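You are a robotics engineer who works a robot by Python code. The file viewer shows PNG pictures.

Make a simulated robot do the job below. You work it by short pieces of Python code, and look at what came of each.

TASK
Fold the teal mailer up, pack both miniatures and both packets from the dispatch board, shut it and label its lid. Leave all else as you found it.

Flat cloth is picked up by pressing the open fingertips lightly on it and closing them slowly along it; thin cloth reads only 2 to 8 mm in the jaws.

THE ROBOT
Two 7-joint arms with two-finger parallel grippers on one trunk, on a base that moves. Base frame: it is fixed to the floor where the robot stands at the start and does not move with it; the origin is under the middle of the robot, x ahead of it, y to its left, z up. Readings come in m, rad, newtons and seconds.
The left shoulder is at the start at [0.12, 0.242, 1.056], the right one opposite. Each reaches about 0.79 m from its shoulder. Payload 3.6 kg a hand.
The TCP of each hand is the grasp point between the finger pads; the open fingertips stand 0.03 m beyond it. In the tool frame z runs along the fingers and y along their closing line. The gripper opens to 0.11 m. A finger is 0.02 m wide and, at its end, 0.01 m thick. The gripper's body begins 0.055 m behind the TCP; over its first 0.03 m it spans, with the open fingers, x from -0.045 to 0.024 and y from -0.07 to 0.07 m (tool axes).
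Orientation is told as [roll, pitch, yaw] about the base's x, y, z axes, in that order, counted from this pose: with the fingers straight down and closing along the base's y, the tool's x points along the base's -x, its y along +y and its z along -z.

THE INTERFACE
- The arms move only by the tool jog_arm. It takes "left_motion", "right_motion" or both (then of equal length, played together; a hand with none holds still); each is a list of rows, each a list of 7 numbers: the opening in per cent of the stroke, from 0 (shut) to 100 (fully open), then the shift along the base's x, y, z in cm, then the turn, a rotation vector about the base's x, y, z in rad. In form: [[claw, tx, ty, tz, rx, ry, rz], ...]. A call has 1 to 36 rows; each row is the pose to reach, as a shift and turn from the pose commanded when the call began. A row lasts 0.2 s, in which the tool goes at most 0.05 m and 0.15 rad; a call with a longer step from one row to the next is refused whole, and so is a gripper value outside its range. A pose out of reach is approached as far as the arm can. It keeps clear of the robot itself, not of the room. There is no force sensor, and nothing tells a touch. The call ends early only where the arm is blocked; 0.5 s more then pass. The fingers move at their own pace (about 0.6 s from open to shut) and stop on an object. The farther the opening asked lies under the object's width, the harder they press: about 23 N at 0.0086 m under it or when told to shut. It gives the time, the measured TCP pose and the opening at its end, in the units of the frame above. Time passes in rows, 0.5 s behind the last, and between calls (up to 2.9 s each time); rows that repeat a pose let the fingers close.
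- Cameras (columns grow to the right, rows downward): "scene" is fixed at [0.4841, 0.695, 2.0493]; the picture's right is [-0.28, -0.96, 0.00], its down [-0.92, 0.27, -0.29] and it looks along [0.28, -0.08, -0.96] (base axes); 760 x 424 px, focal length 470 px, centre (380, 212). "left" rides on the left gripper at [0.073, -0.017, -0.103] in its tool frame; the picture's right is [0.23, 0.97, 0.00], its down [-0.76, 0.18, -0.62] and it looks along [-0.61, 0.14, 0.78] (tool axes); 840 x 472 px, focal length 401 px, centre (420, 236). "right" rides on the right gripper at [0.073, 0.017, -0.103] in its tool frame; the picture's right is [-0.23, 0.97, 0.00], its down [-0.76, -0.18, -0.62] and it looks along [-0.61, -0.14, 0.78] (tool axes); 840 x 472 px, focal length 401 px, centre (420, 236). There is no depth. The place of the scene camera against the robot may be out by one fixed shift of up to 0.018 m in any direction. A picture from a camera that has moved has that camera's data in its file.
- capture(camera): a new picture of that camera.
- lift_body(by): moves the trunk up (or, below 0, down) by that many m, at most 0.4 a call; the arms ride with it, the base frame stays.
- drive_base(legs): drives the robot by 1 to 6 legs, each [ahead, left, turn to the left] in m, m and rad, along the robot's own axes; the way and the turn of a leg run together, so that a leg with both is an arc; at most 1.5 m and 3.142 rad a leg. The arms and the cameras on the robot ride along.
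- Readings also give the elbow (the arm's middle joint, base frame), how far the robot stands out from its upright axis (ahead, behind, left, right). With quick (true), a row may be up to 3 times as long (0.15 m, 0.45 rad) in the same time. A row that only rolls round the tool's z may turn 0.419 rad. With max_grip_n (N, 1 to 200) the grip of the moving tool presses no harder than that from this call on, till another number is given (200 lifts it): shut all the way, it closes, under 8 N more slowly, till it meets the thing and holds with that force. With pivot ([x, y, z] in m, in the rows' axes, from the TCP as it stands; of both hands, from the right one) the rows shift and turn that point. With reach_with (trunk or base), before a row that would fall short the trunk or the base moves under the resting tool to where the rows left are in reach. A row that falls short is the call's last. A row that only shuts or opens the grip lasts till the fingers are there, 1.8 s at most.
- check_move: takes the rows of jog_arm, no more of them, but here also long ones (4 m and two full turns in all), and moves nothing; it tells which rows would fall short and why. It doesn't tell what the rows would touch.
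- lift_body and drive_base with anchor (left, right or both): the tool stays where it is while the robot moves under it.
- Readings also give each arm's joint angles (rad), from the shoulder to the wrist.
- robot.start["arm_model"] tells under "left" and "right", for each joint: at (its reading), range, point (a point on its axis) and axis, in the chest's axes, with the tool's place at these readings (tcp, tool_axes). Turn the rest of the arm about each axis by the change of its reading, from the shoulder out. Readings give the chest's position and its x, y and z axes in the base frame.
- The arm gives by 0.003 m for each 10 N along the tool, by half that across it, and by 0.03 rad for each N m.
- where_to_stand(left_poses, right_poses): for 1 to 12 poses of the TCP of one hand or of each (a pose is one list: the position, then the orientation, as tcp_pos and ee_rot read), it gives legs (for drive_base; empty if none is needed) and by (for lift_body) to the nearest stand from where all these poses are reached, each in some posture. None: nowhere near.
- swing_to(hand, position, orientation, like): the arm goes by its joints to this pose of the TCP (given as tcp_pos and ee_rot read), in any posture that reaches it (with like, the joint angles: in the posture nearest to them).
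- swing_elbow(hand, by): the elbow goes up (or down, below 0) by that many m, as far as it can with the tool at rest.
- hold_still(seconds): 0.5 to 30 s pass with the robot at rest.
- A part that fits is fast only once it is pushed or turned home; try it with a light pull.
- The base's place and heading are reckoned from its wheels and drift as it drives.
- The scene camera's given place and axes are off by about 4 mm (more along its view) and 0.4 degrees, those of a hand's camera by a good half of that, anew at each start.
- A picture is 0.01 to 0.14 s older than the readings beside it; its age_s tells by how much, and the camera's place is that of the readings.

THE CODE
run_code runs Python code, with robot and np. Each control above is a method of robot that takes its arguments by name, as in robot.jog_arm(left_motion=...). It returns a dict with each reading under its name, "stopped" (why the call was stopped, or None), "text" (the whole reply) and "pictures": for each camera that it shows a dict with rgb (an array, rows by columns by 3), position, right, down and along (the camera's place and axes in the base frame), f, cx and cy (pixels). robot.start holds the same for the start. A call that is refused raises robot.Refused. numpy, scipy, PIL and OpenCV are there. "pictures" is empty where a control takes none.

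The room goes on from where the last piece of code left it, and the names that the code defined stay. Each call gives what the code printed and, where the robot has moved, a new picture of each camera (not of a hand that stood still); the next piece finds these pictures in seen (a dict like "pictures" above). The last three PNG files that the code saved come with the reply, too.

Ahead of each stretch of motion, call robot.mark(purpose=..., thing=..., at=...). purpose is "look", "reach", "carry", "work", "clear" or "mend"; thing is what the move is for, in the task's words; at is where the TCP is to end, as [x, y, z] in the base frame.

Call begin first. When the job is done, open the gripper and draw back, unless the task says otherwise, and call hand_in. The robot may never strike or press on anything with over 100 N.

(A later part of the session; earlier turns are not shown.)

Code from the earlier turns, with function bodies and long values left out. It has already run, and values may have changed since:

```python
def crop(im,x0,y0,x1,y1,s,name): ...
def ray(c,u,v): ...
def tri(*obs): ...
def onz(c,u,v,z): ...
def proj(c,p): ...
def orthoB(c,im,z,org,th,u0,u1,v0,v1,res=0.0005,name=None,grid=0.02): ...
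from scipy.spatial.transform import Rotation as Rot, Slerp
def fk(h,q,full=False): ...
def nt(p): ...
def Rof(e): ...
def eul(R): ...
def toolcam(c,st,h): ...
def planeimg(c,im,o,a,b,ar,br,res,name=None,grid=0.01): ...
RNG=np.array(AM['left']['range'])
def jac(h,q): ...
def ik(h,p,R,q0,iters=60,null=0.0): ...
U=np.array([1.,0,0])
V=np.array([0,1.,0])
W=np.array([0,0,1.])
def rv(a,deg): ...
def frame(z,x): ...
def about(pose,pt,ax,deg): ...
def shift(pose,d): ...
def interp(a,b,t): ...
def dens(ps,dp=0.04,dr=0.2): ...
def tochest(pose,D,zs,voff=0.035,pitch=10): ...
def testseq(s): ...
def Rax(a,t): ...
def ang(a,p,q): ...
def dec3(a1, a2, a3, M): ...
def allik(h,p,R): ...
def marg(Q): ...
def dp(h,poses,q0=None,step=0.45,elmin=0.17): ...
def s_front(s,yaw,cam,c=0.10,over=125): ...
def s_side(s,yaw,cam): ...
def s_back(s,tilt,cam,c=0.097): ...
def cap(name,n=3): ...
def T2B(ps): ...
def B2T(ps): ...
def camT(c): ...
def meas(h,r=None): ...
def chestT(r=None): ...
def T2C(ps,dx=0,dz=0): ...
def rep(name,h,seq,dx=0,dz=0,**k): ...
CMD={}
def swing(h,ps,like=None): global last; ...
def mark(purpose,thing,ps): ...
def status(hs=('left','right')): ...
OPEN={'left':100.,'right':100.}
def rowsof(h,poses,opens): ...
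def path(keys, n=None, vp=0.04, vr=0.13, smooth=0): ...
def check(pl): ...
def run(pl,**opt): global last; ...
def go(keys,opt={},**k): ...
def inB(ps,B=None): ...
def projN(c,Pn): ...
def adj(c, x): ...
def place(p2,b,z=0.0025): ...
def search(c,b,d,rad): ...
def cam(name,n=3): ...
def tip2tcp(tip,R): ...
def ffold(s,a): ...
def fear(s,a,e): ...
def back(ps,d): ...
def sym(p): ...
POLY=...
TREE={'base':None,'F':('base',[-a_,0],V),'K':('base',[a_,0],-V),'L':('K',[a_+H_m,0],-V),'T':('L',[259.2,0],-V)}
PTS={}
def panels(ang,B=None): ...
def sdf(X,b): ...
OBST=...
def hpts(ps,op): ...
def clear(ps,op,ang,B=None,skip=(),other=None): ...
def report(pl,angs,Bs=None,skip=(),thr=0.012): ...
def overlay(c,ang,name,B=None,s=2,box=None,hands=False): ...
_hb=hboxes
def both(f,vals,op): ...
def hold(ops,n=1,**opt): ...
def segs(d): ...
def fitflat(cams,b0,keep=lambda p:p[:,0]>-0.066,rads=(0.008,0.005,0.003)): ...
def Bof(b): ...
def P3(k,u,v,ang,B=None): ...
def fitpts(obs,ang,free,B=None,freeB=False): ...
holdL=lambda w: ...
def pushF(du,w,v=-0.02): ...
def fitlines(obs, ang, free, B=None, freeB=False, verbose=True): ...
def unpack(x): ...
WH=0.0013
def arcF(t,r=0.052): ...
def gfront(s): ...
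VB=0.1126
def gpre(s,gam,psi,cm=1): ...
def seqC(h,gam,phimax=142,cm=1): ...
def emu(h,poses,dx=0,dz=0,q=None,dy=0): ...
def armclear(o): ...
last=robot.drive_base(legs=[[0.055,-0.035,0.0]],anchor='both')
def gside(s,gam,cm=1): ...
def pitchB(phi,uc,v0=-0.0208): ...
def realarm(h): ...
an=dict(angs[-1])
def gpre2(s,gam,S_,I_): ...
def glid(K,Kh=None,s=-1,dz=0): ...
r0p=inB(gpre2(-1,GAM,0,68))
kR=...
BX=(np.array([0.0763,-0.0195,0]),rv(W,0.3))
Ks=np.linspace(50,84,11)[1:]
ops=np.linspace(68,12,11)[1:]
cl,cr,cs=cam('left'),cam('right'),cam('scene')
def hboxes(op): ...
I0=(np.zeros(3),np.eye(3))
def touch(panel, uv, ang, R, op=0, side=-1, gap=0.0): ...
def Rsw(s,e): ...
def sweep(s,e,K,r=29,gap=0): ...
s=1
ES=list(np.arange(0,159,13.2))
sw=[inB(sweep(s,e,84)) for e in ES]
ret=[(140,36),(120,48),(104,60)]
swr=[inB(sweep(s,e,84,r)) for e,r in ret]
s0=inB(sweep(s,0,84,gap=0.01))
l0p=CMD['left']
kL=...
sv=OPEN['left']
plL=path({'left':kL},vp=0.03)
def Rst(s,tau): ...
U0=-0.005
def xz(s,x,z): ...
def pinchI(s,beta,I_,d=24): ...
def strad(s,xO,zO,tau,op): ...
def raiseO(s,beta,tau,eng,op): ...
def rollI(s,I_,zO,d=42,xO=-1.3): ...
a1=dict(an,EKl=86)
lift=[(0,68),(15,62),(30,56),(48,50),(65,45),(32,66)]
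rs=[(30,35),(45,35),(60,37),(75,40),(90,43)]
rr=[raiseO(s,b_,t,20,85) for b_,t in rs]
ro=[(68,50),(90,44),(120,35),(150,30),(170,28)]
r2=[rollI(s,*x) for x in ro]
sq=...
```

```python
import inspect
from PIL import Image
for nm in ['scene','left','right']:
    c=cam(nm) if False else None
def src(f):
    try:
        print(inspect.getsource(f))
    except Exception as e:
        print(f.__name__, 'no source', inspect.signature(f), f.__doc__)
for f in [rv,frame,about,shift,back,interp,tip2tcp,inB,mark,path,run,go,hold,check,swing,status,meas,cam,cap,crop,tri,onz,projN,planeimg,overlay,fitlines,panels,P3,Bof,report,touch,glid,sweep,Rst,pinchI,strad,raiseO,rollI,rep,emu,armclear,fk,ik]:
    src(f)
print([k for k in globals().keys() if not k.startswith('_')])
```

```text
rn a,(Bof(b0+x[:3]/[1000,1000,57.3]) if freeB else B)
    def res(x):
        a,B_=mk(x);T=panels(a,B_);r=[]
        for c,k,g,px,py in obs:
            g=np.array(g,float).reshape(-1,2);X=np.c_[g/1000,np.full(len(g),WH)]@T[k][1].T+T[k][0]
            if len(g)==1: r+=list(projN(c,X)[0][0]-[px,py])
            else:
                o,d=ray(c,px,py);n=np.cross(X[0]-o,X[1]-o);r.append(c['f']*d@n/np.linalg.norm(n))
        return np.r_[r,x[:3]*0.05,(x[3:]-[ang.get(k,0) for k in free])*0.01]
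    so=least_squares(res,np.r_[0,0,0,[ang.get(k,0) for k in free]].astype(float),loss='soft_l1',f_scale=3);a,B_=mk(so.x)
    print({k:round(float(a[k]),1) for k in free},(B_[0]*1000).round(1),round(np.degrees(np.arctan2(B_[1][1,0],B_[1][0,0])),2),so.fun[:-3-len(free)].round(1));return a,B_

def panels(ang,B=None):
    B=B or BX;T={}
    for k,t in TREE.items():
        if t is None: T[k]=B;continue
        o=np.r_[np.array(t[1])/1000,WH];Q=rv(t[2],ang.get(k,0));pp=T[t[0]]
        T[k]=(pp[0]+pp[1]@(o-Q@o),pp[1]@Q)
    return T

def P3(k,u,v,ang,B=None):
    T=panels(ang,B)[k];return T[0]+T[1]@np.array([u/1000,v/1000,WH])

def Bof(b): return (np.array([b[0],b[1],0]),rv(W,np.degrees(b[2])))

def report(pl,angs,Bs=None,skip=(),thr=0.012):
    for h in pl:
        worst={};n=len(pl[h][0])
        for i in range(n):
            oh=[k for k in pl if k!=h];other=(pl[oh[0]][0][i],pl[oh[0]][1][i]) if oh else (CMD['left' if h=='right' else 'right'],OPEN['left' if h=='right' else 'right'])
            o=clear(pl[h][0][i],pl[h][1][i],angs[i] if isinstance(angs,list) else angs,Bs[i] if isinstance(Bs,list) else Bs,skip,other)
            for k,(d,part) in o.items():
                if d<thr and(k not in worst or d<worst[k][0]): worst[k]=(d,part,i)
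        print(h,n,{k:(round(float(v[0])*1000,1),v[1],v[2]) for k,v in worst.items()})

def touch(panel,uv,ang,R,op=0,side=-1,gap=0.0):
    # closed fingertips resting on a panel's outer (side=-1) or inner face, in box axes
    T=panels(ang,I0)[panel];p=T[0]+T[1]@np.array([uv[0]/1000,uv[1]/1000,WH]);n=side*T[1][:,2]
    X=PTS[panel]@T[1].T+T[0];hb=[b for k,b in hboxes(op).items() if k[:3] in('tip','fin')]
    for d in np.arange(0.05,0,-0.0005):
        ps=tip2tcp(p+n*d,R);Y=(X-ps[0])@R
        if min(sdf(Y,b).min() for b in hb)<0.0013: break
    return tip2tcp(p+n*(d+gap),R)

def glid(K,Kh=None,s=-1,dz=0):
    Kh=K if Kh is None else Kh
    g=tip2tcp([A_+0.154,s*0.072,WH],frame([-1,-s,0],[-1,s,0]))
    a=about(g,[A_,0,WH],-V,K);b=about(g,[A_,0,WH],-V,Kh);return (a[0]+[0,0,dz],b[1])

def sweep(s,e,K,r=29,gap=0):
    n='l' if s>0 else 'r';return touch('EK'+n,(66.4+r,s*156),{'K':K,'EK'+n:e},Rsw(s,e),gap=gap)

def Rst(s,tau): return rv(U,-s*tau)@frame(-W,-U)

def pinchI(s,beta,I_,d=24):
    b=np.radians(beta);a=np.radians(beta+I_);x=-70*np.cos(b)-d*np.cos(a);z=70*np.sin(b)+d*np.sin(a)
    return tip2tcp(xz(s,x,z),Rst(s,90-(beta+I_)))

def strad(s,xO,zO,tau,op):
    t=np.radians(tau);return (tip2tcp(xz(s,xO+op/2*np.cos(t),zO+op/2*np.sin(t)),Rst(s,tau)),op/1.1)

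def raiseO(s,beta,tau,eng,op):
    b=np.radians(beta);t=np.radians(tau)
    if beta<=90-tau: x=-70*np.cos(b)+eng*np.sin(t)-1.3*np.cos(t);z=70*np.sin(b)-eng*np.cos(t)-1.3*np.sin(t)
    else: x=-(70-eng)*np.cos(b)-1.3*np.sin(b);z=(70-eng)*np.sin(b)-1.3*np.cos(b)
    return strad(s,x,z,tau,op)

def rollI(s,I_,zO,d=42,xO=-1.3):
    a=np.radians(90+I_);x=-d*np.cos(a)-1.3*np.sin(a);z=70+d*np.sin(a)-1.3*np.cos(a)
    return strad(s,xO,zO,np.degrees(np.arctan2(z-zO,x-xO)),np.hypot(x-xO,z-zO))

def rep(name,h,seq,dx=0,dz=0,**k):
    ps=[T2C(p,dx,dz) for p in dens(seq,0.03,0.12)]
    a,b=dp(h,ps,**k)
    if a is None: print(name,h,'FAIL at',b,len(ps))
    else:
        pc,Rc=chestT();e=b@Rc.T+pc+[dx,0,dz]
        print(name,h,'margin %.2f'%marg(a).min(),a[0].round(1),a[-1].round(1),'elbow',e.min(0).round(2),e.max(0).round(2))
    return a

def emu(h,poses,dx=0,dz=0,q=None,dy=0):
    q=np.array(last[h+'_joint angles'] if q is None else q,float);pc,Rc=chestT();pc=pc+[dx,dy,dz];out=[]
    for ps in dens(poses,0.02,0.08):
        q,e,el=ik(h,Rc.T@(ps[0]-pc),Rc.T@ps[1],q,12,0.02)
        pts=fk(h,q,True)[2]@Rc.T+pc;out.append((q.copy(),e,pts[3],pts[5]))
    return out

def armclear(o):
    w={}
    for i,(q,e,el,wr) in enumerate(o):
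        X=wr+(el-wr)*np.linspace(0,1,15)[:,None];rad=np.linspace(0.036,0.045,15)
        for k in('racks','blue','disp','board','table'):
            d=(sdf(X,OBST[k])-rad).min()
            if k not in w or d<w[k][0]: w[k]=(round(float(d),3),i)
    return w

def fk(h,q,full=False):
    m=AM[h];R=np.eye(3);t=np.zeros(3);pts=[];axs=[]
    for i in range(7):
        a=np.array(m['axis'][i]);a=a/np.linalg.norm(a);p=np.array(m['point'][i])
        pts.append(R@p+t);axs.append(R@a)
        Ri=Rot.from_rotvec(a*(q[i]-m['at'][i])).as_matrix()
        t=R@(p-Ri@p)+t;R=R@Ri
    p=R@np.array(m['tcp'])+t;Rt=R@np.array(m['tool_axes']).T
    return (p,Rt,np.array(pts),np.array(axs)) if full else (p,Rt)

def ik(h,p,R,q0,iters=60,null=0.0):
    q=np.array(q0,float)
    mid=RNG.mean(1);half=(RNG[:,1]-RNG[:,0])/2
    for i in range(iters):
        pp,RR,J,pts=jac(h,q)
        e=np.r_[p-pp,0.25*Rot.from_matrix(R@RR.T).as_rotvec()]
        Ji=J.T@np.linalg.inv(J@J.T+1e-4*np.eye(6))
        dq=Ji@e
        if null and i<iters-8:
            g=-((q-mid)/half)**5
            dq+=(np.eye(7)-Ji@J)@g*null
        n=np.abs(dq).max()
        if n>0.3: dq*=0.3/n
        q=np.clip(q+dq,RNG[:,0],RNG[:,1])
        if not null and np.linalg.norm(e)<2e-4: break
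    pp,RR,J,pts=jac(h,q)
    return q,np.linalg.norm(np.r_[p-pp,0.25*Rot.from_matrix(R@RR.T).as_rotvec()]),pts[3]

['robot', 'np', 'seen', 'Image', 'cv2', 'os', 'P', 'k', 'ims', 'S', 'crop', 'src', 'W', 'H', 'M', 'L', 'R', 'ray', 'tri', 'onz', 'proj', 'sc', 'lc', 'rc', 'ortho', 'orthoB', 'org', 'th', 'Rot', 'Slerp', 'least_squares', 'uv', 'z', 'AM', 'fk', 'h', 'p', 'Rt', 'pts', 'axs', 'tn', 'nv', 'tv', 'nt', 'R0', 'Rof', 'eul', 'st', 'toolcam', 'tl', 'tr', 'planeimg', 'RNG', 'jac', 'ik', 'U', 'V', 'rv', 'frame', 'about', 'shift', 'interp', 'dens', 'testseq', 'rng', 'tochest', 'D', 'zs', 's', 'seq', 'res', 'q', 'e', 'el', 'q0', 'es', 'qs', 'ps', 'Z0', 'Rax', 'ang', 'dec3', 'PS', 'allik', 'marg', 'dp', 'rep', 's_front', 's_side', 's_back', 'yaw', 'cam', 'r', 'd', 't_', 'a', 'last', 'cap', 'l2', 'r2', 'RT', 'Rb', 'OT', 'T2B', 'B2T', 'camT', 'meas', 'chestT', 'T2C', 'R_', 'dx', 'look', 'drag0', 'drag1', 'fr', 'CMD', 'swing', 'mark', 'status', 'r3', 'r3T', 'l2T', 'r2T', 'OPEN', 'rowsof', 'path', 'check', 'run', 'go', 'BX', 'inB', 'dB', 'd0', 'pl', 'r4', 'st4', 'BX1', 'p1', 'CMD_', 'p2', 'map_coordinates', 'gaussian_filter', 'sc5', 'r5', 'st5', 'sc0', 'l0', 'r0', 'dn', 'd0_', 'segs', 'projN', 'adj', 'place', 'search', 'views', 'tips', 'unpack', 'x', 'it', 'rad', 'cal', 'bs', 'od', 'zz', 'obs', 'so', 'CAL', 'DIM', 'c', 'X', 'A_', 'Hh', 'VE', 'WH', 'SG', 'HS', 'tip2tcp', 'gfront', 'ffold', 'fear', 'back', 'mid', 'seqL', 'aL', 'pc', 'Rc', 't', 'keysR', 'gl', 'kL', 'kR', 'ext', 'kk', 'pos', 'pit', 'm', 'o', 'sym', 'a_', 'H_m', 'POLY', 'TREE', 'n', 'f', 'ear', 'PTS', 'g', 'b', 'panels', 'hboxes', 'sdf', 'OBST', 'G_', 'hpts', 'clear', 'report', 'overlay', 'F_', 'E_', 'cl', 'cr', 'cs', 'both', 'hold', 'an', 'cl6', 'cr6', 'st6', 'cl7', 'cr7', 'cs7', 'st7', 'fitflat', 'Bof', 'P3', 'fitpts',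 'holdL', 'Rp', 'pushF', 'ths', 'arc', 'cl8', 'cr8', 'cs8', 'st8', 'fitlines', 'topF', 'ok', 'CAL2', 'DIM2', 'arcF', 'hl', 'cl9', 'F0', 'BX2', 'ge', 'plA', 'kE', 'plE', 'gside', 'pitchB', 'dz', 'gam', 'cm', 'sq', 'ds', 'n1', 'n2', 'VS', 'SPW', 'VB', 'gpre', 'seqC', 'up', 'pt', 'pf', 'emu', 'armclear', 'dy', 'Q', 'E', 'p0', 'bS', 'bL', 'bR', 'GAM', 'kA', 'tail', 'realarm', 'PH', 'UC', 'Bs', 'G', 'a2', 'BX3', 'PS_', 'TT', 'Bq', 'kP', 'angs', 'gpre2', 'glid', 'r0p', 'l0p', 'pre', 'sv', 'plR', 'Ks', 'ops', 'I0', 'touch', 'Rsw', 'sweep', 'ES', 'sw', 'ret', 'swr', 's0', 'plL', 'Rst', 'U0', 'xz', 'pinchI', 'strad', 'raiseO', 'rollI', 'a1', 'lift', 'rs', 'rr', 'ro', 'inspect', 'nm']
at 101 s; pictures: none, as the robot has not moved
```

```python
np.set_printoptions(precision=3,suppress=True,linewidth=150)
print(TREE);print(POLY);print(OBST);print(an,BX,ES,U0);print(CMD,OPEN)
print(RNG)
for k in kL: print(k)
print(s0)
for k in sw: print(k[0],k[1][:,2],k[1][:,0]) if isinstance(k[0],np.ndarray) else print(k)
print(swr)
print({k:v for k,v in last.items() if k not in('pictures','text')})
cs,cl,cr=cap('scene'),cap('left'),cap('right')
print(type(cs))
```

```text
{'base': None, 'F': ('base', [-66.5, 0], array([0., 1., 0.])), 'K': ('base', [66.5, 0], array([-0., -1., -0.])), 'L': ('K', [129.7, 0], array([-0., -1., -0.])), 'T': ('L', [259.2, 0], array([-0., -1., -0.])), 'EFl': ('F', [0, 110], array([1., 0., 0.])), 'EKl': ('K', [0, 110], array([1., 0., 0.])), 'Ol': ('base', [0, 112.6], array([1., 0., 0.])), 'Sl': ('Ol', [0, 175.9], array([1., 0., 0.])), 'Il': ('Sl', [0, 182.6], array([1., 0., 0.])), 'Dl': ('L', [0, 102], array([1., 0., 0.])), 'EFr': ('F', [0, -110], array([-1., -0., -0.])), 'EKr': ('K', [0, -110], array([-1., -0., -0.])), 'Or': ('base', [0, -112.6], array([-1., -0.,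 -0.])), 'Sr': ('Or', [0, -175.9], array([-1., -0., -0.])), 'Ir': ('Sr', [0, -182.6], array([-1., -0., -0.])), 'Dr': ('L', [0, -102], array([-1., -0., -0.]))}
{'base': [(-66.5, 113), (66.5, 113), (66.5, -113), (-66.5, -113)], 'F': [(-129.7, 110), (-66.5, 110), (-66.5, -110), (-129.7, -110)], 'K': [(66.5, 110), (129.7, 110), (129.7, -110), (66.5, -110)], 'L': [(129.7, 102), (259.2, 102), (259.2, -102), (129.7, -102)], 'T': [(259.2, 97), (297, 97), (310, 91), (315.4, 77), (315.4, -77), (310, -91), (297, -97), (259.2, -97)], 'EFl': [(-70.5, 110), (-127.7, 110), (-125.2, 148), (-111, np.float64(171.0)), (-70.5, np.float64(171.0))], 'EKl': [(70.5, 110), (127.7, 110), (125.2, 148), (111, np.float64(171.0)), (70.5, np.float64(171.0))], 'Ol': [(-67, 113), (67, 113), (67, 176.8), (-67, 176.8)], 'Sl': [(-63.5, 176.8), (63.5, 176.8), (63.5, 183.5), (-63.5, 183.5)], 'Il': [(-63.5, 183.5), (63.5, 183.5), (60.1, 244.6), (-60.1, 244.6)], 'Dl': [(133, 102), (252.5, 102), (233.8, 156), (187, 156), (168, 145), (150, 132), (138, 118)], 'EFr': [(-70.5, -110), (-127.7, -110), (-125.2, -148), (-111, np.float64(-171.0)), (-70.5, np.float64(-171.0))], 'EKr': [(70.5, -110), (127.7, -110), (125.2, -148), (111, np.float64(-171.0)), (70.5, np.float64(-171.0))], 'Or': [(-67, -113), (67, -113), (67, -176.8), (-67, -176.8)], 'Sr': [(-63.5, -176.8), (63.5, -176.8), (63.5, -183.5), (-63.5, -183.5)], 'Ir': [(-63.5, -183.5), (63.5, -183.5), (60.1, -244.6), (-60.1, -244.6)], 'Dr': [(133, -102), (252.5, -102), (233.8, -156), (187, -156), (168, -145), (150, -132), (138, -118)]}
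{'table': array([[ 0.   ,  0.66 ],
       [-0.57 ,  1.2  ],
       [-0.025,  0.   ]]), 'board': array([[ 0.015,  0.37 ],
       [-0.54 , -0.297],
       [ 0.   ,  0.028]]), 'disp': array([[ 0.22 ,  0.37 ],
       [-0.52 , -0.335],
       [ 0.   ,  0.1  ]]), 'blue': array([[-1.  ,  0.  ],
       [ 0.38,  1.  ],
       [-0.03,  0.  ]]), 'racks': array([[-0.6  , -0.05 ],
       [ 0.405,  0.6  ],
       [ 0.   ,  0.11 ]])}
{'F': 85, 'EFl': 74, 'EFr': 74, 'K': 84, 'L': 0, 'T': 0, 'Sl': 0, 'Il': 68, 'Sr': 0, 'Ir': 68} (array([ 0.076, -0.019,  0.   ]), array([[ 1.   , -0.005,  0.   ],
       [ 0.005,  1.   ,  0.   ],
       [ 0.   ,  0.   ,  1.   ]])) [np.float64(0.0), np.float64(13.2), np.float64(26.4), np.float64(39.599999999999994), np.float64(52.8), np.float64(66.0), np.float64(79.19999999999999), np.float64(92.39999999999999), np.float64(105.6), np.float64(118.8), np.float64(132.0), np.float64(145.2), np.float64(158.39999999999998)] -0.005
{'right': (array([ 0.162, -0.112,  0.176]), array([[-0.07 , -0.995, -0.078],
       [-0.707, -0.005,  0.707],
       [-0.703,  0.105, -0.703]])), 'left': (array([0.026, 0.177, 0.036]), array([[ 0.342,  0.   ,  0.94 ],
       [ 0.352, -0.927, -0.128],
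       [ 0.871,  0.375, -0.317]]))} {'left': 0, 'right': 0}
[[-1.152  2.967]
 [-0.401  2.566]
 [-2.566  2.566]
 [ 0.035  2.513]
 [-2.862  2.862]
 [-2.862  2.862]
 [-3.002  3.002]]
((array([-0.023,  0.183,  0.053]), array([[ 0.342,  0.   ,  0.94 ],
       [ 0.352, -0.927, -0.128],
       [ 0.871,  0.375, -0.317]])), 24)
((array([0.   , 0.225, 0.1  ]), array([[ 0.537,  0.483,  0.692],
       [ 0.735, -0.671, -0.102],
       [ 0.414,  0.563, -0.715]])), 16)
((array([0.11 , 0.2  , 0.125]), array([[ 0.202,  0.969,  0.143],
       [ 0.903, -0.128, -0.409],
       [-0.378,  0.212, -0.901]])), 6)
((array([0.168, 0.181, 0.095]), array([[-0.004,  1.   ,  0.003],
       [ 0.839,  0.005, -0.545],
       [-0.545,  0.   , -0.839]])), 0)
((array([0.168, 0.153, 0.053]), array([[-0.004,  1.   ,  0.003],
       [ 0.839,  0.005, -0.545],
       [-0.545,  0.   , -0.839]])), 0)
(array([0.168, 0.153, 0.053]), array([[-0.004,  1.   ,  0.003],
       [ 0.839,  0.005, -0.545],
       [-0.545,  0.   , -0.839]]))
[0.158 0.153 0.054] [ 0.003 -0.545 -0.839] [-0.004  0.839 -0.545]
[0.147 0.155 0.055] [ 0.015 -0.545 -0.839] [ 0.004  0.839 -0.545]
[0.135 0.154 0.056] [ 0.068 -0.516 -0.854] [ 0.035  0.857 -0.515]
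[0.123 0.149 0.058] [ 0.125 -0.455 -0.882] [ 0.058  0.89  -0.452]
[0.111 0.141 0.06 ] [ 0.184 -0.392 -0.901] [ 0.073  0.92  -0.386]
[0.101 0.132 0.061] [ 0.245 -0.328 -0.912] [ 0.08   0.945 -0.318]
[0.093 0.119 0.062] [ 0.307 -0.261 -0.915] [ 0.078  0.965 -0.249]
[0.088 0.105 0.062] [ 0.368 -0.194 -0.909] [ 0.068  0.981 -0.181]
[0.085 0.093 0.062] [ 0.428 -0.125 -0.895] [ 0.05   0.992 -0.115]
[0.084 0.082 0.061] [ 0.484 -0.056 -0.873] [ 0.023  0.998 -0.051]
[0.088 0.068 0.06 ] [ 0.53   0.003 -0.848] [-0.005  1.     0.   ]
[0.093 0.06  0.059] [ 0.53   0.003 -0.848] [-0.005  1.     0.   ]
[0.103 0.052 0.058] [ 0.53   0.003 -0.848] [-0.005  1.     0.   ]
[(array([0.091, 0.063, 0.067]), array([[-0.005,  0.848,  0.53 ],
       [ 1.   ,  0.004,  0.003],
       [ 0.   ,  0.53 , -0.848]])), (array([0.086, 0.081, 0.08 ]), array([[ 0.02 ,  0.872,  0.489],
       [ 0.999,  0.005, -0.05 ],
       [-0.046,  0.49 , -0.871]])), (array([0.091, 0.084, 0.092]), array([[ 0.052,  0.906,  0.42 ],
       [ 0.991,  0.005, -0.134],
       [-0.123,  0.424, -0.897]]))]
{'stopped': None, 'time_s': 101.4, 'left_tcp_pos': [0.4124, 0.6355, 0.8776], 'left_ee_rot': [0.865, 1.055, -2.119], 'left_opening': 0.0024, 'left_joint angles': [-0.459, 0.319, -0.182, 1.852, -1.014, -0.147, -1.417], 'left_elbow': [-0.0326, 0.6252, 1.0472], 'right_tcp_pos': [0.6125, 0.3842, 1.0151], 'right_ee_rot': [0.148, -0.788, 1.697], 'right_opening': 0.003, 'right_joint angles': [0.792, 0.326, -0.716, 1.36, 1.89, -1.66, -0.443], 'right_elbow': [0.4449, 0.0601, 1.113], "right joints allow a turn about the tool's z of": [4.014, -2.618], 'trunk travel left (down, up)': [-0.435, 0.328], 'robot x, y, heading': [0.1225, 0.3164, 0.225], 'stands out': [0.568, 0.316, 0.399, 0.401], 'chest position': [0.1397, 0.3216, 1.3206], 'chest axes':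 [[0.9734, 0.2226, -0.0542], [-0.223, 0.9748, 0.0], [0.0529, 0.0121, 0.9985]]}
<class 'dict'>
at 101 s; pictures: none, as the robot has not moved
```

```python
cs,cl,cr=cam('scene'),cam('left'),cam('right')
overlay(cs,an,'a.png',s=4,box=(270,110,560,330))
overlay(cr,an,'b.png',s=2)
Image.fromarray(cl['rgb']).save('c.png')
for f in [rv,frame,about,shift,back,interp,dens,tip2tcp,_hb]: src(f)
```

```text
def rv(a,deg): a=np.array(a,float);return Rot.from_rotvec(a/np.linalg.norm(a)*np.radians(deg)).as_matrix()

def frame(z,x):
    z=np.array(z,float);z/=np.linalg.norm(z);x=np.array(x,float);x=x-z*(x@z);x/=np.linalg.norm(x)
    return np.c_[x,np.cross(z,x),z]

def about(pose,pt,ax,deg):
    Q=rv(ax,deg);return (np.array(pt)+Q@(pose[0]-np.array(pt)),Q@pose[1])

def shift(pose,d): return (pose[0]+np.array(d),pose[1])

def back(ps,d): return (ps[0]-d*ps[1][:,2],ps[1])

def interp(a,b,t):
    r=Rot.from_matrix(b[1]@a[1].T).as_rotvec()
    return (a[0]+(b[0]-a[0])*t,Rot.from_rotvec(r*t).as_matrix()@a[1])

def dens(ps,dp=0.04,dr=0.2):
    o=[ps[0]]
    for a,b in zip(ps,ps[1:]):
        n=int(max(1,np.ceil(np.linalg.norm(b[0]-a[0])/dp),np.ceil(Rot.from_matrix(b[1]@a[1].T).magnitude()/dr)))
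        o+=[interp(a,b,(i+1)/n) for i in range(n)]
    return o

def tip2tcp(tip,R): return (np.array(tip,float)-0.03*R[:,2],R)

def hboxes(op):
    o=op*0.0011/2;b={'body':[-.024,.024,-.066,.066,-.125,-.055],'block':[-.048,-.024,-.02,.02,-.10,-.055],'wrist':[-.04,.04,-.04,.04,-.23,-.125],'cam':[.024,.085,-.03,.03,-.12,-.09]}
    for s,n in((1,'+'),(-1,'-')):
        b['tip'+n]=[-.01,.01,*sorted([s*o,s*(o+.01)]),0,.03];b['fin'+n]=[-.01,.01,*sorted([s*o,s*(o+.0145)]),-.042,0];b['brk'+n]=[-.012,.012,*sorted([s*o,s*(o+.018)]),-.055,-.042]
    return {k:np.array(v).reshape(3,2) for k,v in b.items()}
at 101 s; pictures: a.png, b.png, c.png
```

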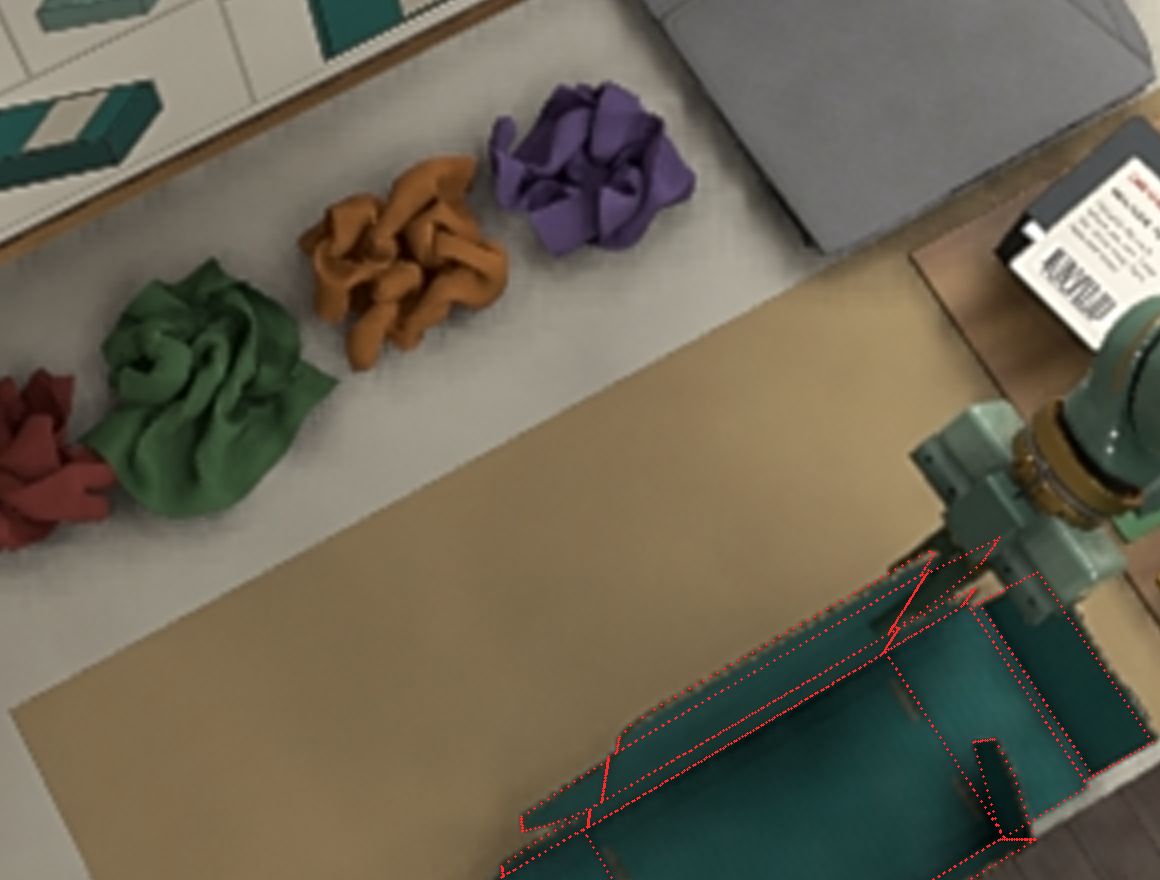

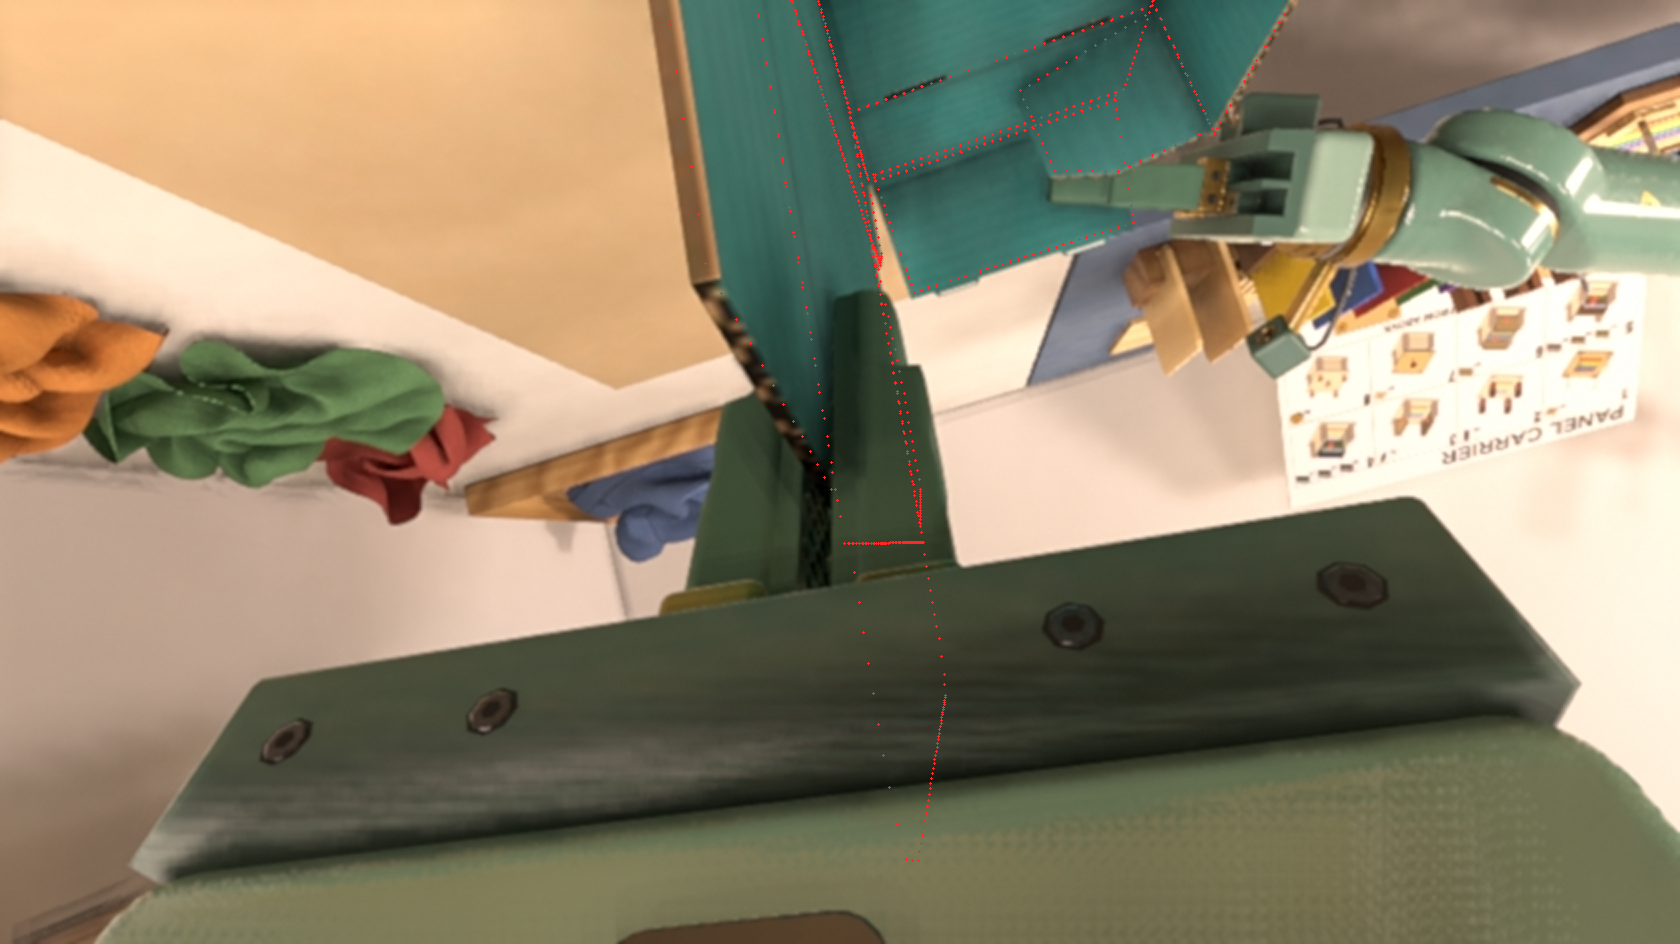

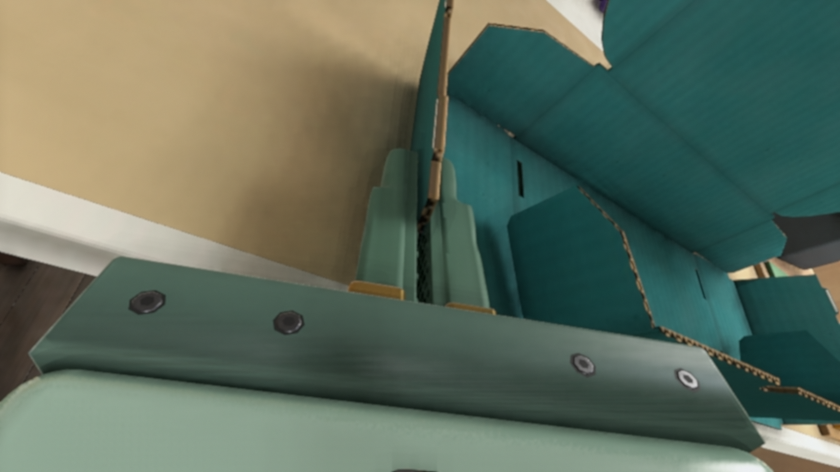

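```python
def chk(h,seq,op=50):
    r=robot.check_move(**{h+'_motion':rowsof(h,seq,[op]*len(seq))});print(r['text'][:900]);return r
base=[k[0] for k in kL]+sw[1::3]+swr[-1:]
print(len(base))
for nm,seq in dict(sweep=base,
   p0=base+[inB(back(pinchI(1,0,68),0.03)),inB(pinchI(1,0,68))],
   p30=base+[inB(back(pinchI(1,0,68),0.03)),inB(pinchI(1,0,68)),inB(pinchI(1,30,60)),inB(pinchI(1,45,50)),inB(pinchI(1,55,45)),inB(pinchI(1,65,45))],
   st=base+[inB(back(pinchI(1,0,68),0.03)),inB(pinchI(1,0,68)),inB(pinchI(1,30,60))]+[inB(raiseO(1,b,t,20,85)[0]) for b,t in((30,35),(60,38),(90,43))]+[inB(rollI(1,i,z)[0]) for i,z in((68,50),(90,44),(120,35),(150,30),(170,28))],
   ).items():
    print('--',nm,len(seq));chk('left',seq)
print(B2T((np.array(last['left_elbow']),np.eye(3)))[0],chestT())
```

```text
10
-- sweep 10
every row is in reach
-- p0 12
every row is in reach
-- p30 16
left hand would fall short: row 13, 14, 15, 16 (row 13: the arm would meet the robot's body; short by 0.022 m and 2.793 rad; another posture of the arm reaches the last pose; with reach_with the robot looks for a place from which the rows are in reach)
-- st 21
left hand would fall short: row 13, 14, 19 (row 13: the arm would meet the robot's body; short by 0.022 m and 2.793 rad; another posture of the arm reaches the last pose; with reach_with the robot looks for a place from which the rows are in reach)
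[-0.411  0.268  0.207] (array([-0.312, -0.067,  0.481]), array([[ 0.999,  0.002,  0.054],
       [-0.002,  1.   , -0.   ],
       [-0.054,  0.   ,  0.999]]))
at 101 s; pictures: scene
```

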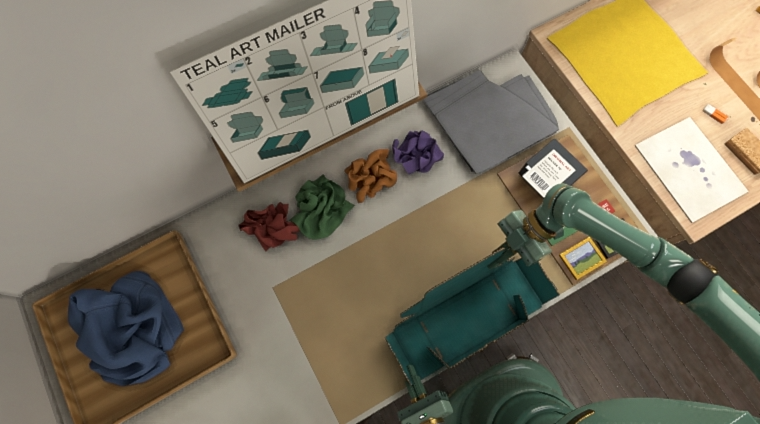

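```python
def rowsof(h,poses,opens):
    p0,R0_=T2B(CMD[h]);rows=[];prev=np.zeros(3)
    for ps,o in zip(poses,opens):
        p,R=T2B(ps);r=Rot.from_matrix(R@R0_.T).as_rotvec();n=np.linalg.norm(r)
        if n>1e-6:
            r2=r*(1-2*np.pi/n)
            if np.linalg.norm(r2-prev)<np.linalg.norm(r-prev): r=r2
        prev=r
        rows.append([float(o)]+[float(x) for x in (p-p0)*100]+[float(x) for x in r])
    return rows
for nm,seq in dict(
   p30=base+[inB(back(pinchI(1,0,68),0.03)),inB(pinchI(1,0,68)),inB(pinchI(1,30,60)),inB(pinchI(1,45,50)),inB(pinchI(1,55,45)),inB(pinchI(1,65,45))],
   st=base+[inB(back(pinchI(1,0,68),0.03)),inB(pinchI(1,0,68)),inB(pinchI(1,30,60))]+[inB(raiseO(1,b,t,20,85)[0]) for b,t in((30,35),(60,38),(90,43))]+[inB(rollI(1,i,z)[0]) for i,z in((68,50),(90,44),(120,35),(150,30),(170,28))],
   ).items():
    print('--',nm,len(seq));chk('left',seq)
    print(np.linalg.norm(np.array(rowsof('left',seq,[0]*len(seq)))[:,4:],axis=1))
o=emu('left',[CMD['left']]+seq);print(armclear(o));
for x in o[::6]: print(x[0].round(2),round(x[1],4),x[2].round(2))
```

```text
-- p30 16
every row is in reach
[0.    0.703 1.707 2.008 2.008 1.997 1.777 1.568 1.415 1.515 3.146 3.146 2.927 2.877 2.828 2.732]
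-- st 21
every row is in reach
[0.    0.703 1.707 2.008 2.008 1.997 1.777 1.568 1.415 1.515 3.146 3.146 2.927 3.275 3.305 3.355 3.354 3.248 3.141 3.029 2.976]
{'racks': (0.088, 72), 'blue': (0.166, 0), 'disp': (0.445, 46), 'board': (0.378, 46), 'table': (0.145, 0)}
[-0.46  0.31 -0.18  1.85 -1.03 -0.14 -1.42] 0.0 [-0.41  0.26  0.21]
[-0.57  0.62 -0.28  2.12 -0.54 -0.54 -1.3 ] 0.0 [-0.42  0.35  0.25]
[-0.43  0.9  -0.25  2.3   0.34 -0.98 -1.18] 0.0 [-0.36  0.41  0.29]
[ 0.    0.89 -0.35  2.15  1.06 -1.36 -1.  ] 0.0 [-0.27  0.41  0.28]
[ 0.37  0.81 -0.45  1.82  1.6  -1.63 -0.82] 0.0 [-0.2   0.39  0.27]
[ 0.65  0.54 -0.55  1.2   1.81 -1.72 -0.85] 0.0 [-0.12  0.32  0.27]
[ 0.47  0.59 -0.56  1.49  1.57 -1.54 -0.78] 0.0 [-0.16  0.34  0.24]
[ 0.3   0.57 -0.68  1.9   0.93 -1.54 -0.39] 0.0 [-0.2   0.33  0.22]
[ 0.3   0.46 -0.72  1.96  0.75 -1.7  -0.25] 0.0 [-0.2   0.3   0.21]
[ 0.29  0.46 -0.55  1.95  1.04 -1.88  0.04] 0.0 [-0.2   0.3   0.21]
[ 0.28  0.46 -0.42  1.89  1.27 -2.01  0.42] 0.0 [-0.2   0.3   0.21]
[ 0.28  0.51 -0.33  1.8   1.48 -2.04  0.77] 0.0 [-0.2   0.32  0.22]
[ 0.25  0.55 -0.27  1.69  1.59 -1.96  0.98] 0.0 [-0.21  0.33  0.22]
[ 0.45  0.53 -0.61  1.82  1.5  -2.29  1.52] 0.0 [-0.16  0.32  0.23]
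[ 0.29  0.52 -0.38  1.73  1.59 -1.88  1.06] 0.0 [-0.2   0.32  0.22]
[ 0.27  0.46 -0.33  1.72  1.75 -1.77  0.96] 0.0 [-0.2   0.31  0.21]
[ 0.35  0.47 -0.51  1.75  1.52 -1.86  1.17] 0.0 [-0.18  0.3   0.22]
[ 0.47  0.44 -0.73  1.73  1.37 -2.08  1.46] 0.0 [-0.15  0.29  0.22]
at 101 s; pictures: scene
```

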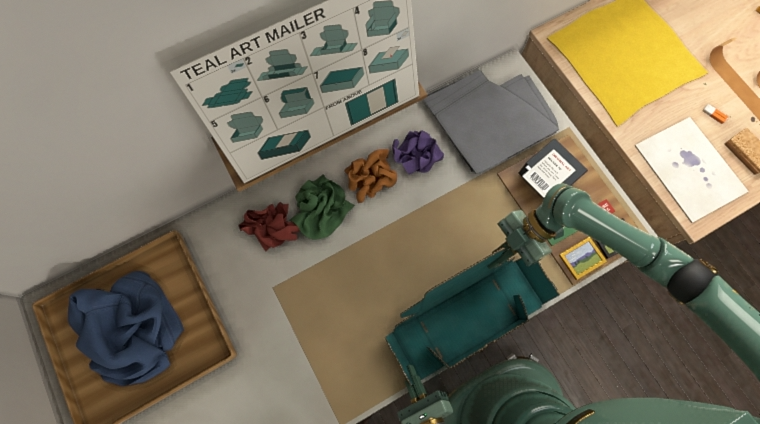

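```python
c0=CMD['left']
k1=back(c0,0.062)
kL2=[(back(c0,0.004),20),(k1,24),((np.array([-0.02,0.215,0.10]),kL[1][0][1]),16),((np.array([0.10,0.205,0.135]),kL[2][0][1]),6),kL[3],kL[4]]
plL=path({'left':kL2},vp=0.04,vr=0.13)
report(plL,an)
print(len(plL['left'][0]))
for e,p in zip(ES,sw):
    a=dict(an);a['EKl']=e
    o=clear(p,0,a,other=(CMD['right'],0));print(round(e),{k:(round(float(v[0])*1000,1),v[1]) for k,v in o.items() if v[0]<0.012})
```

```text
left 20 {'Il': (9.4, 'tip-', 0), 'table': (11.4, 'tip-', 0), 'EKl': (8.2, 'fin-', 19), 'Dl': (5.1, 'block', 19)}
20
0 {'EKl': (-0.0, 'tip-'), 'Dl': (5.0, 'block')}
13 {'EKl': (-0.0, 'tip-'), 'Dl': (6.9, 'block')}
26 {'EKl': (-0.1, 'tip-'), 'Dl': (6.3, 'block')}
40 {'EKl': (0.2, 'tip-')}
53 {'EKl': (0.0, 'tip-'), 'Dl': (3.5, 'body')}
66 {'EKl': (0.2, 'tip-'), 'Dl': (4.2, 'body')}
79 {'EKl': (-0.1, 'tip-')}
92 {'EFl': (10.0, 'fin-'), 'EKl': (-0.0, 'tip+')}
106 {'EFl': (8.6, 'fin-'), 'EKl': (-0.1, 'tip+')}
119 {'F': (12.0, 'body'), 'EKl': (-0.0, 'tip+')}
132 {'F': (6.4, 'body'), 'EFl': (8.4, 'body'), 'EKl': (0.1, 'tip+')}
145 {'F': (6.8, 'body'), 'EFl': (10.4, 'body'), 'EKl': (0.3, 'tip+')}
158 {'EKl': (0.0, 'tip+')}
at 101 s; pictures: none, as the robot has not moved
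```

```python
gR=inB(glid(84,dz=-0.0015))
n=len(plL['left'][0])
pl={'left':plL['left'],'right':([interp(CMD['right'],gR,min(1,(i+1)/2)) for i in range(n)],[0]*n)}
mark('reach','teal mailer, left back ear',s0)
run(pl)
cs,cl,cr=cam('scene'),cam('left'),cam('right')
overlay(cs,an,'a.png',s=5,box=(360,220,580,424))
overlay(cr,an,'b.png',s=3,box=(380,0,760,250))
overlay(cl,an,'c.png',s=2)
```

```text
left t 105.9 [168.4 151.8  52.4] err mm [ 0.1 -1.5 -0.3] deg [-0.1  0.4  0.4] open 0.0001 q [ 0.62  0.46 -0.52  1.13  1.71 -1.67 -0.91] elbow [-0.11  0.3   0.26]
right t 105.9 [ 162.3 -113.3  172.6] err mm [ 0.8 -1.  -1.5] deg [0.3 0.1 0.2] open 0.003 q [ 0.79  0.32 -0.72  1.35  1.89 -1.66 -0.45] elbow [-0.07 -0.39  0.27]
at 106 s; pictures: scene, left, a.png, b.png, c.png
```

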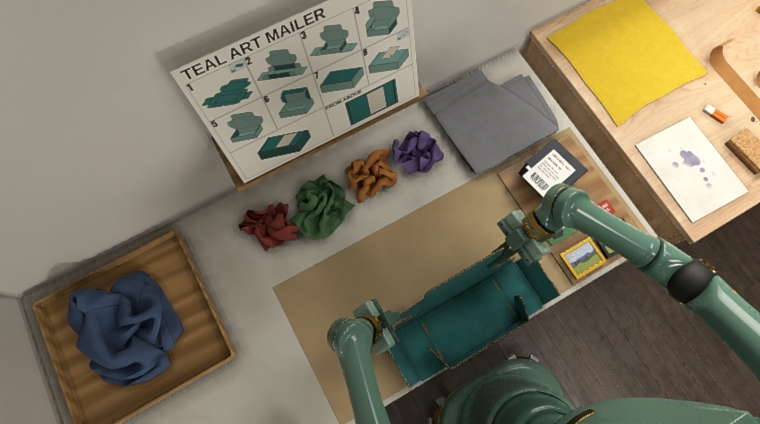

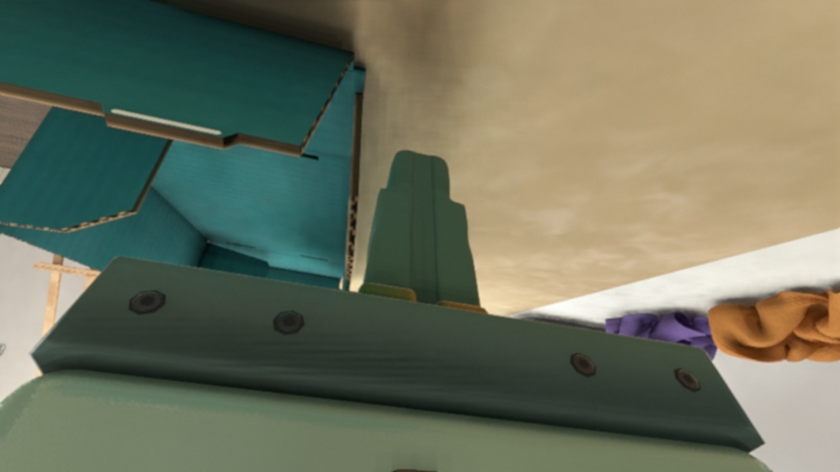

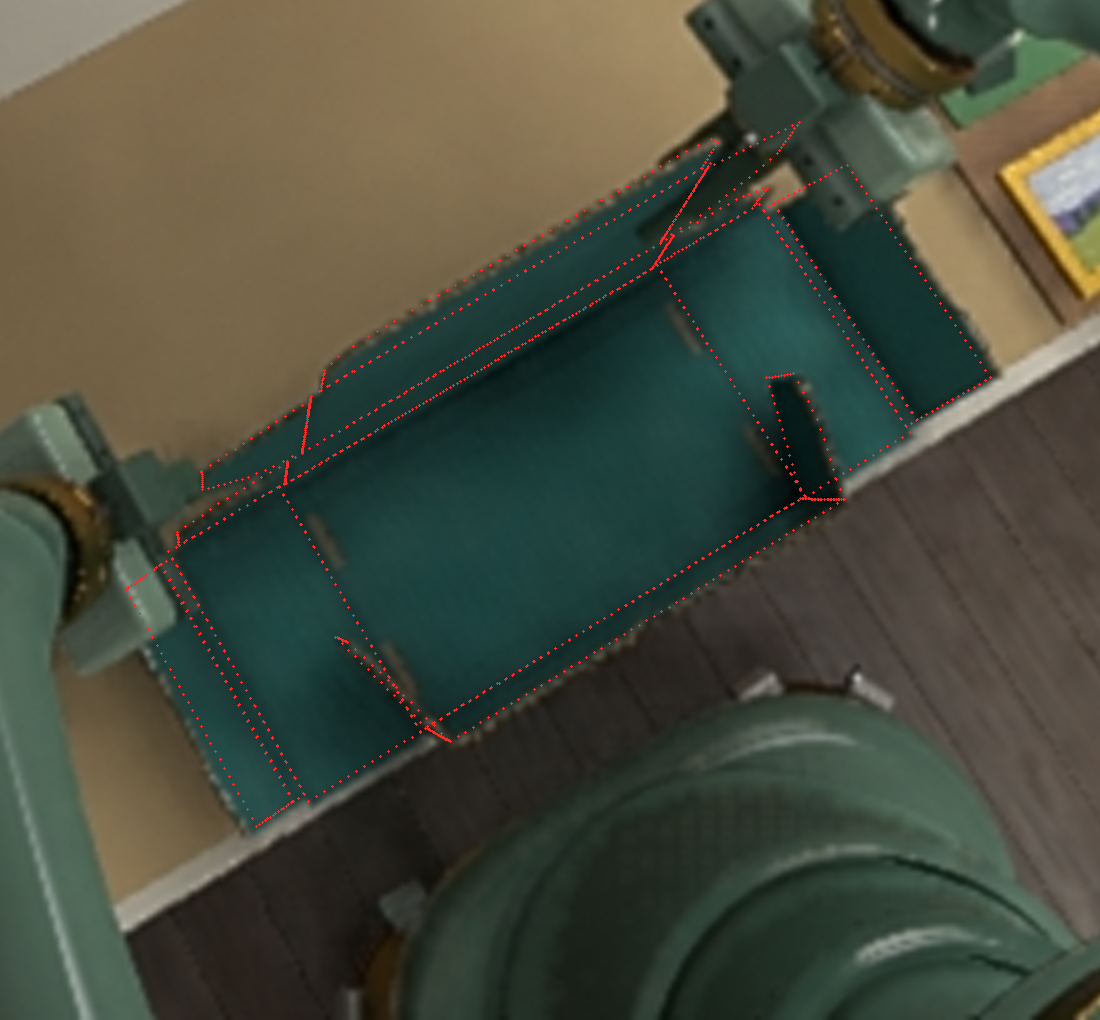

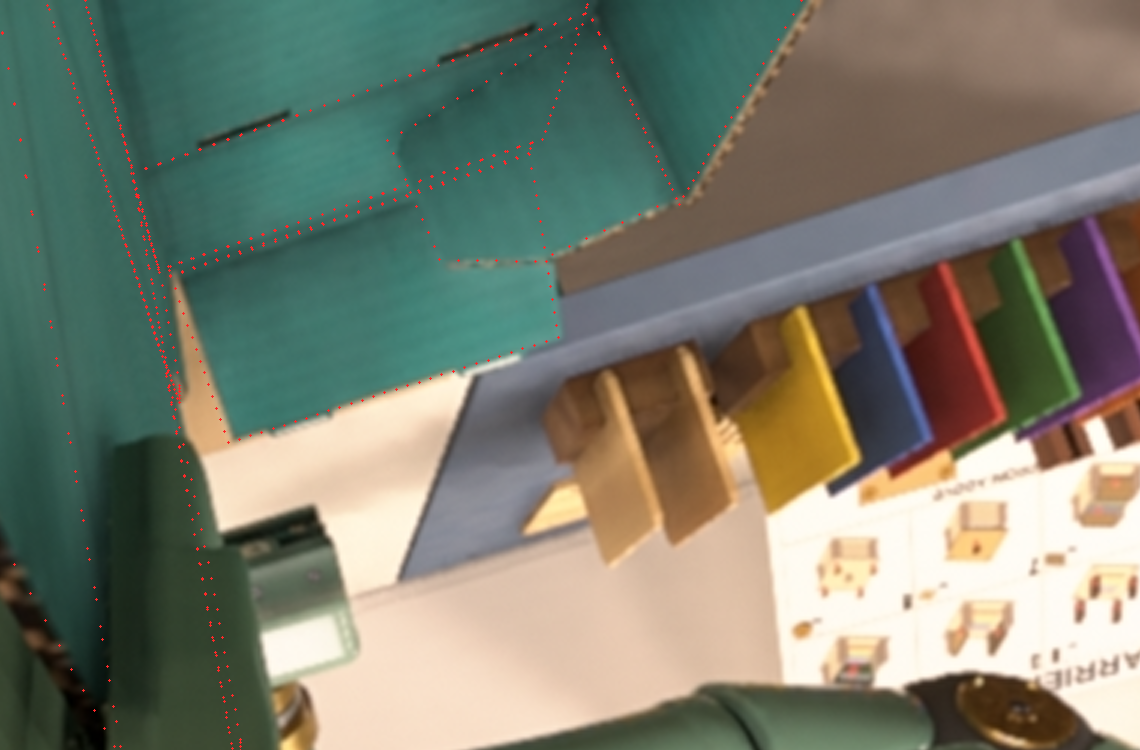

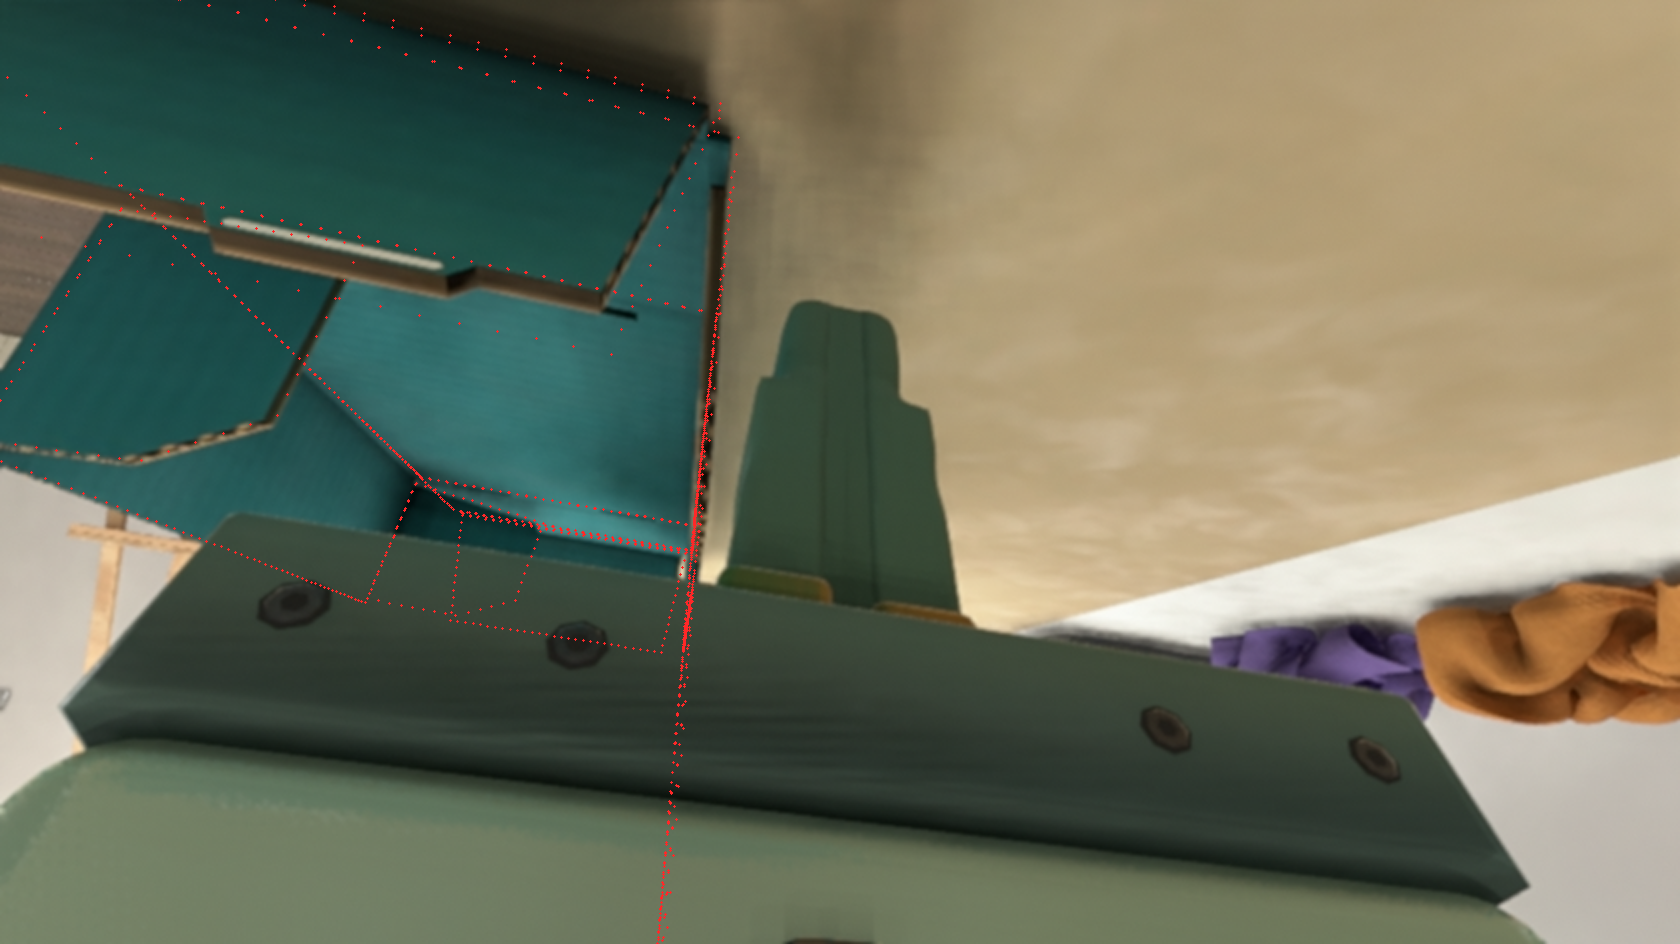

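```python
mark('work','teal mailer, left back ear',sw[-1])
go({'left':[(p,0) for p in sw[:9]]},vp=0.014,vr=0.1)
status(['right'])
a=dict(an);a['EKl']=ES[8]
cs,cl,cr=cam('scene'),cam('left'),cam('right')
overlay(cs,a,'a.png',s=5,box=(360,220,580,424))
overlay(cr,a,'b.png',s=3,box=(380,0,760,250))
overlay(cl,a,'c.png',s=2)
```

```text
left t 108.3 [86.1 92.6 63.8] err mm [ 0.9 -0.5  1.9] deg [-0.2 -0.2  0.4] open 0.0001 q [ 0.24  0.48 -0.66  1.93  0.77 -1.6  -0.35] elbow [-0.22  0.3   0.2 ]
right t 108.3 [ 162.6 -113.7  172.6] err mm [ 1.1 -1.5 -1.5] deg [0.2 0.1 0.3] open 0.003 q [ 0.8   0.32 -0.72  1.35  1.9  -1.67 -0.45] elbow [-0.07 -0.39  0.27]
at 108 s; pictures: scene, left, a.png, b.png, c.png
```

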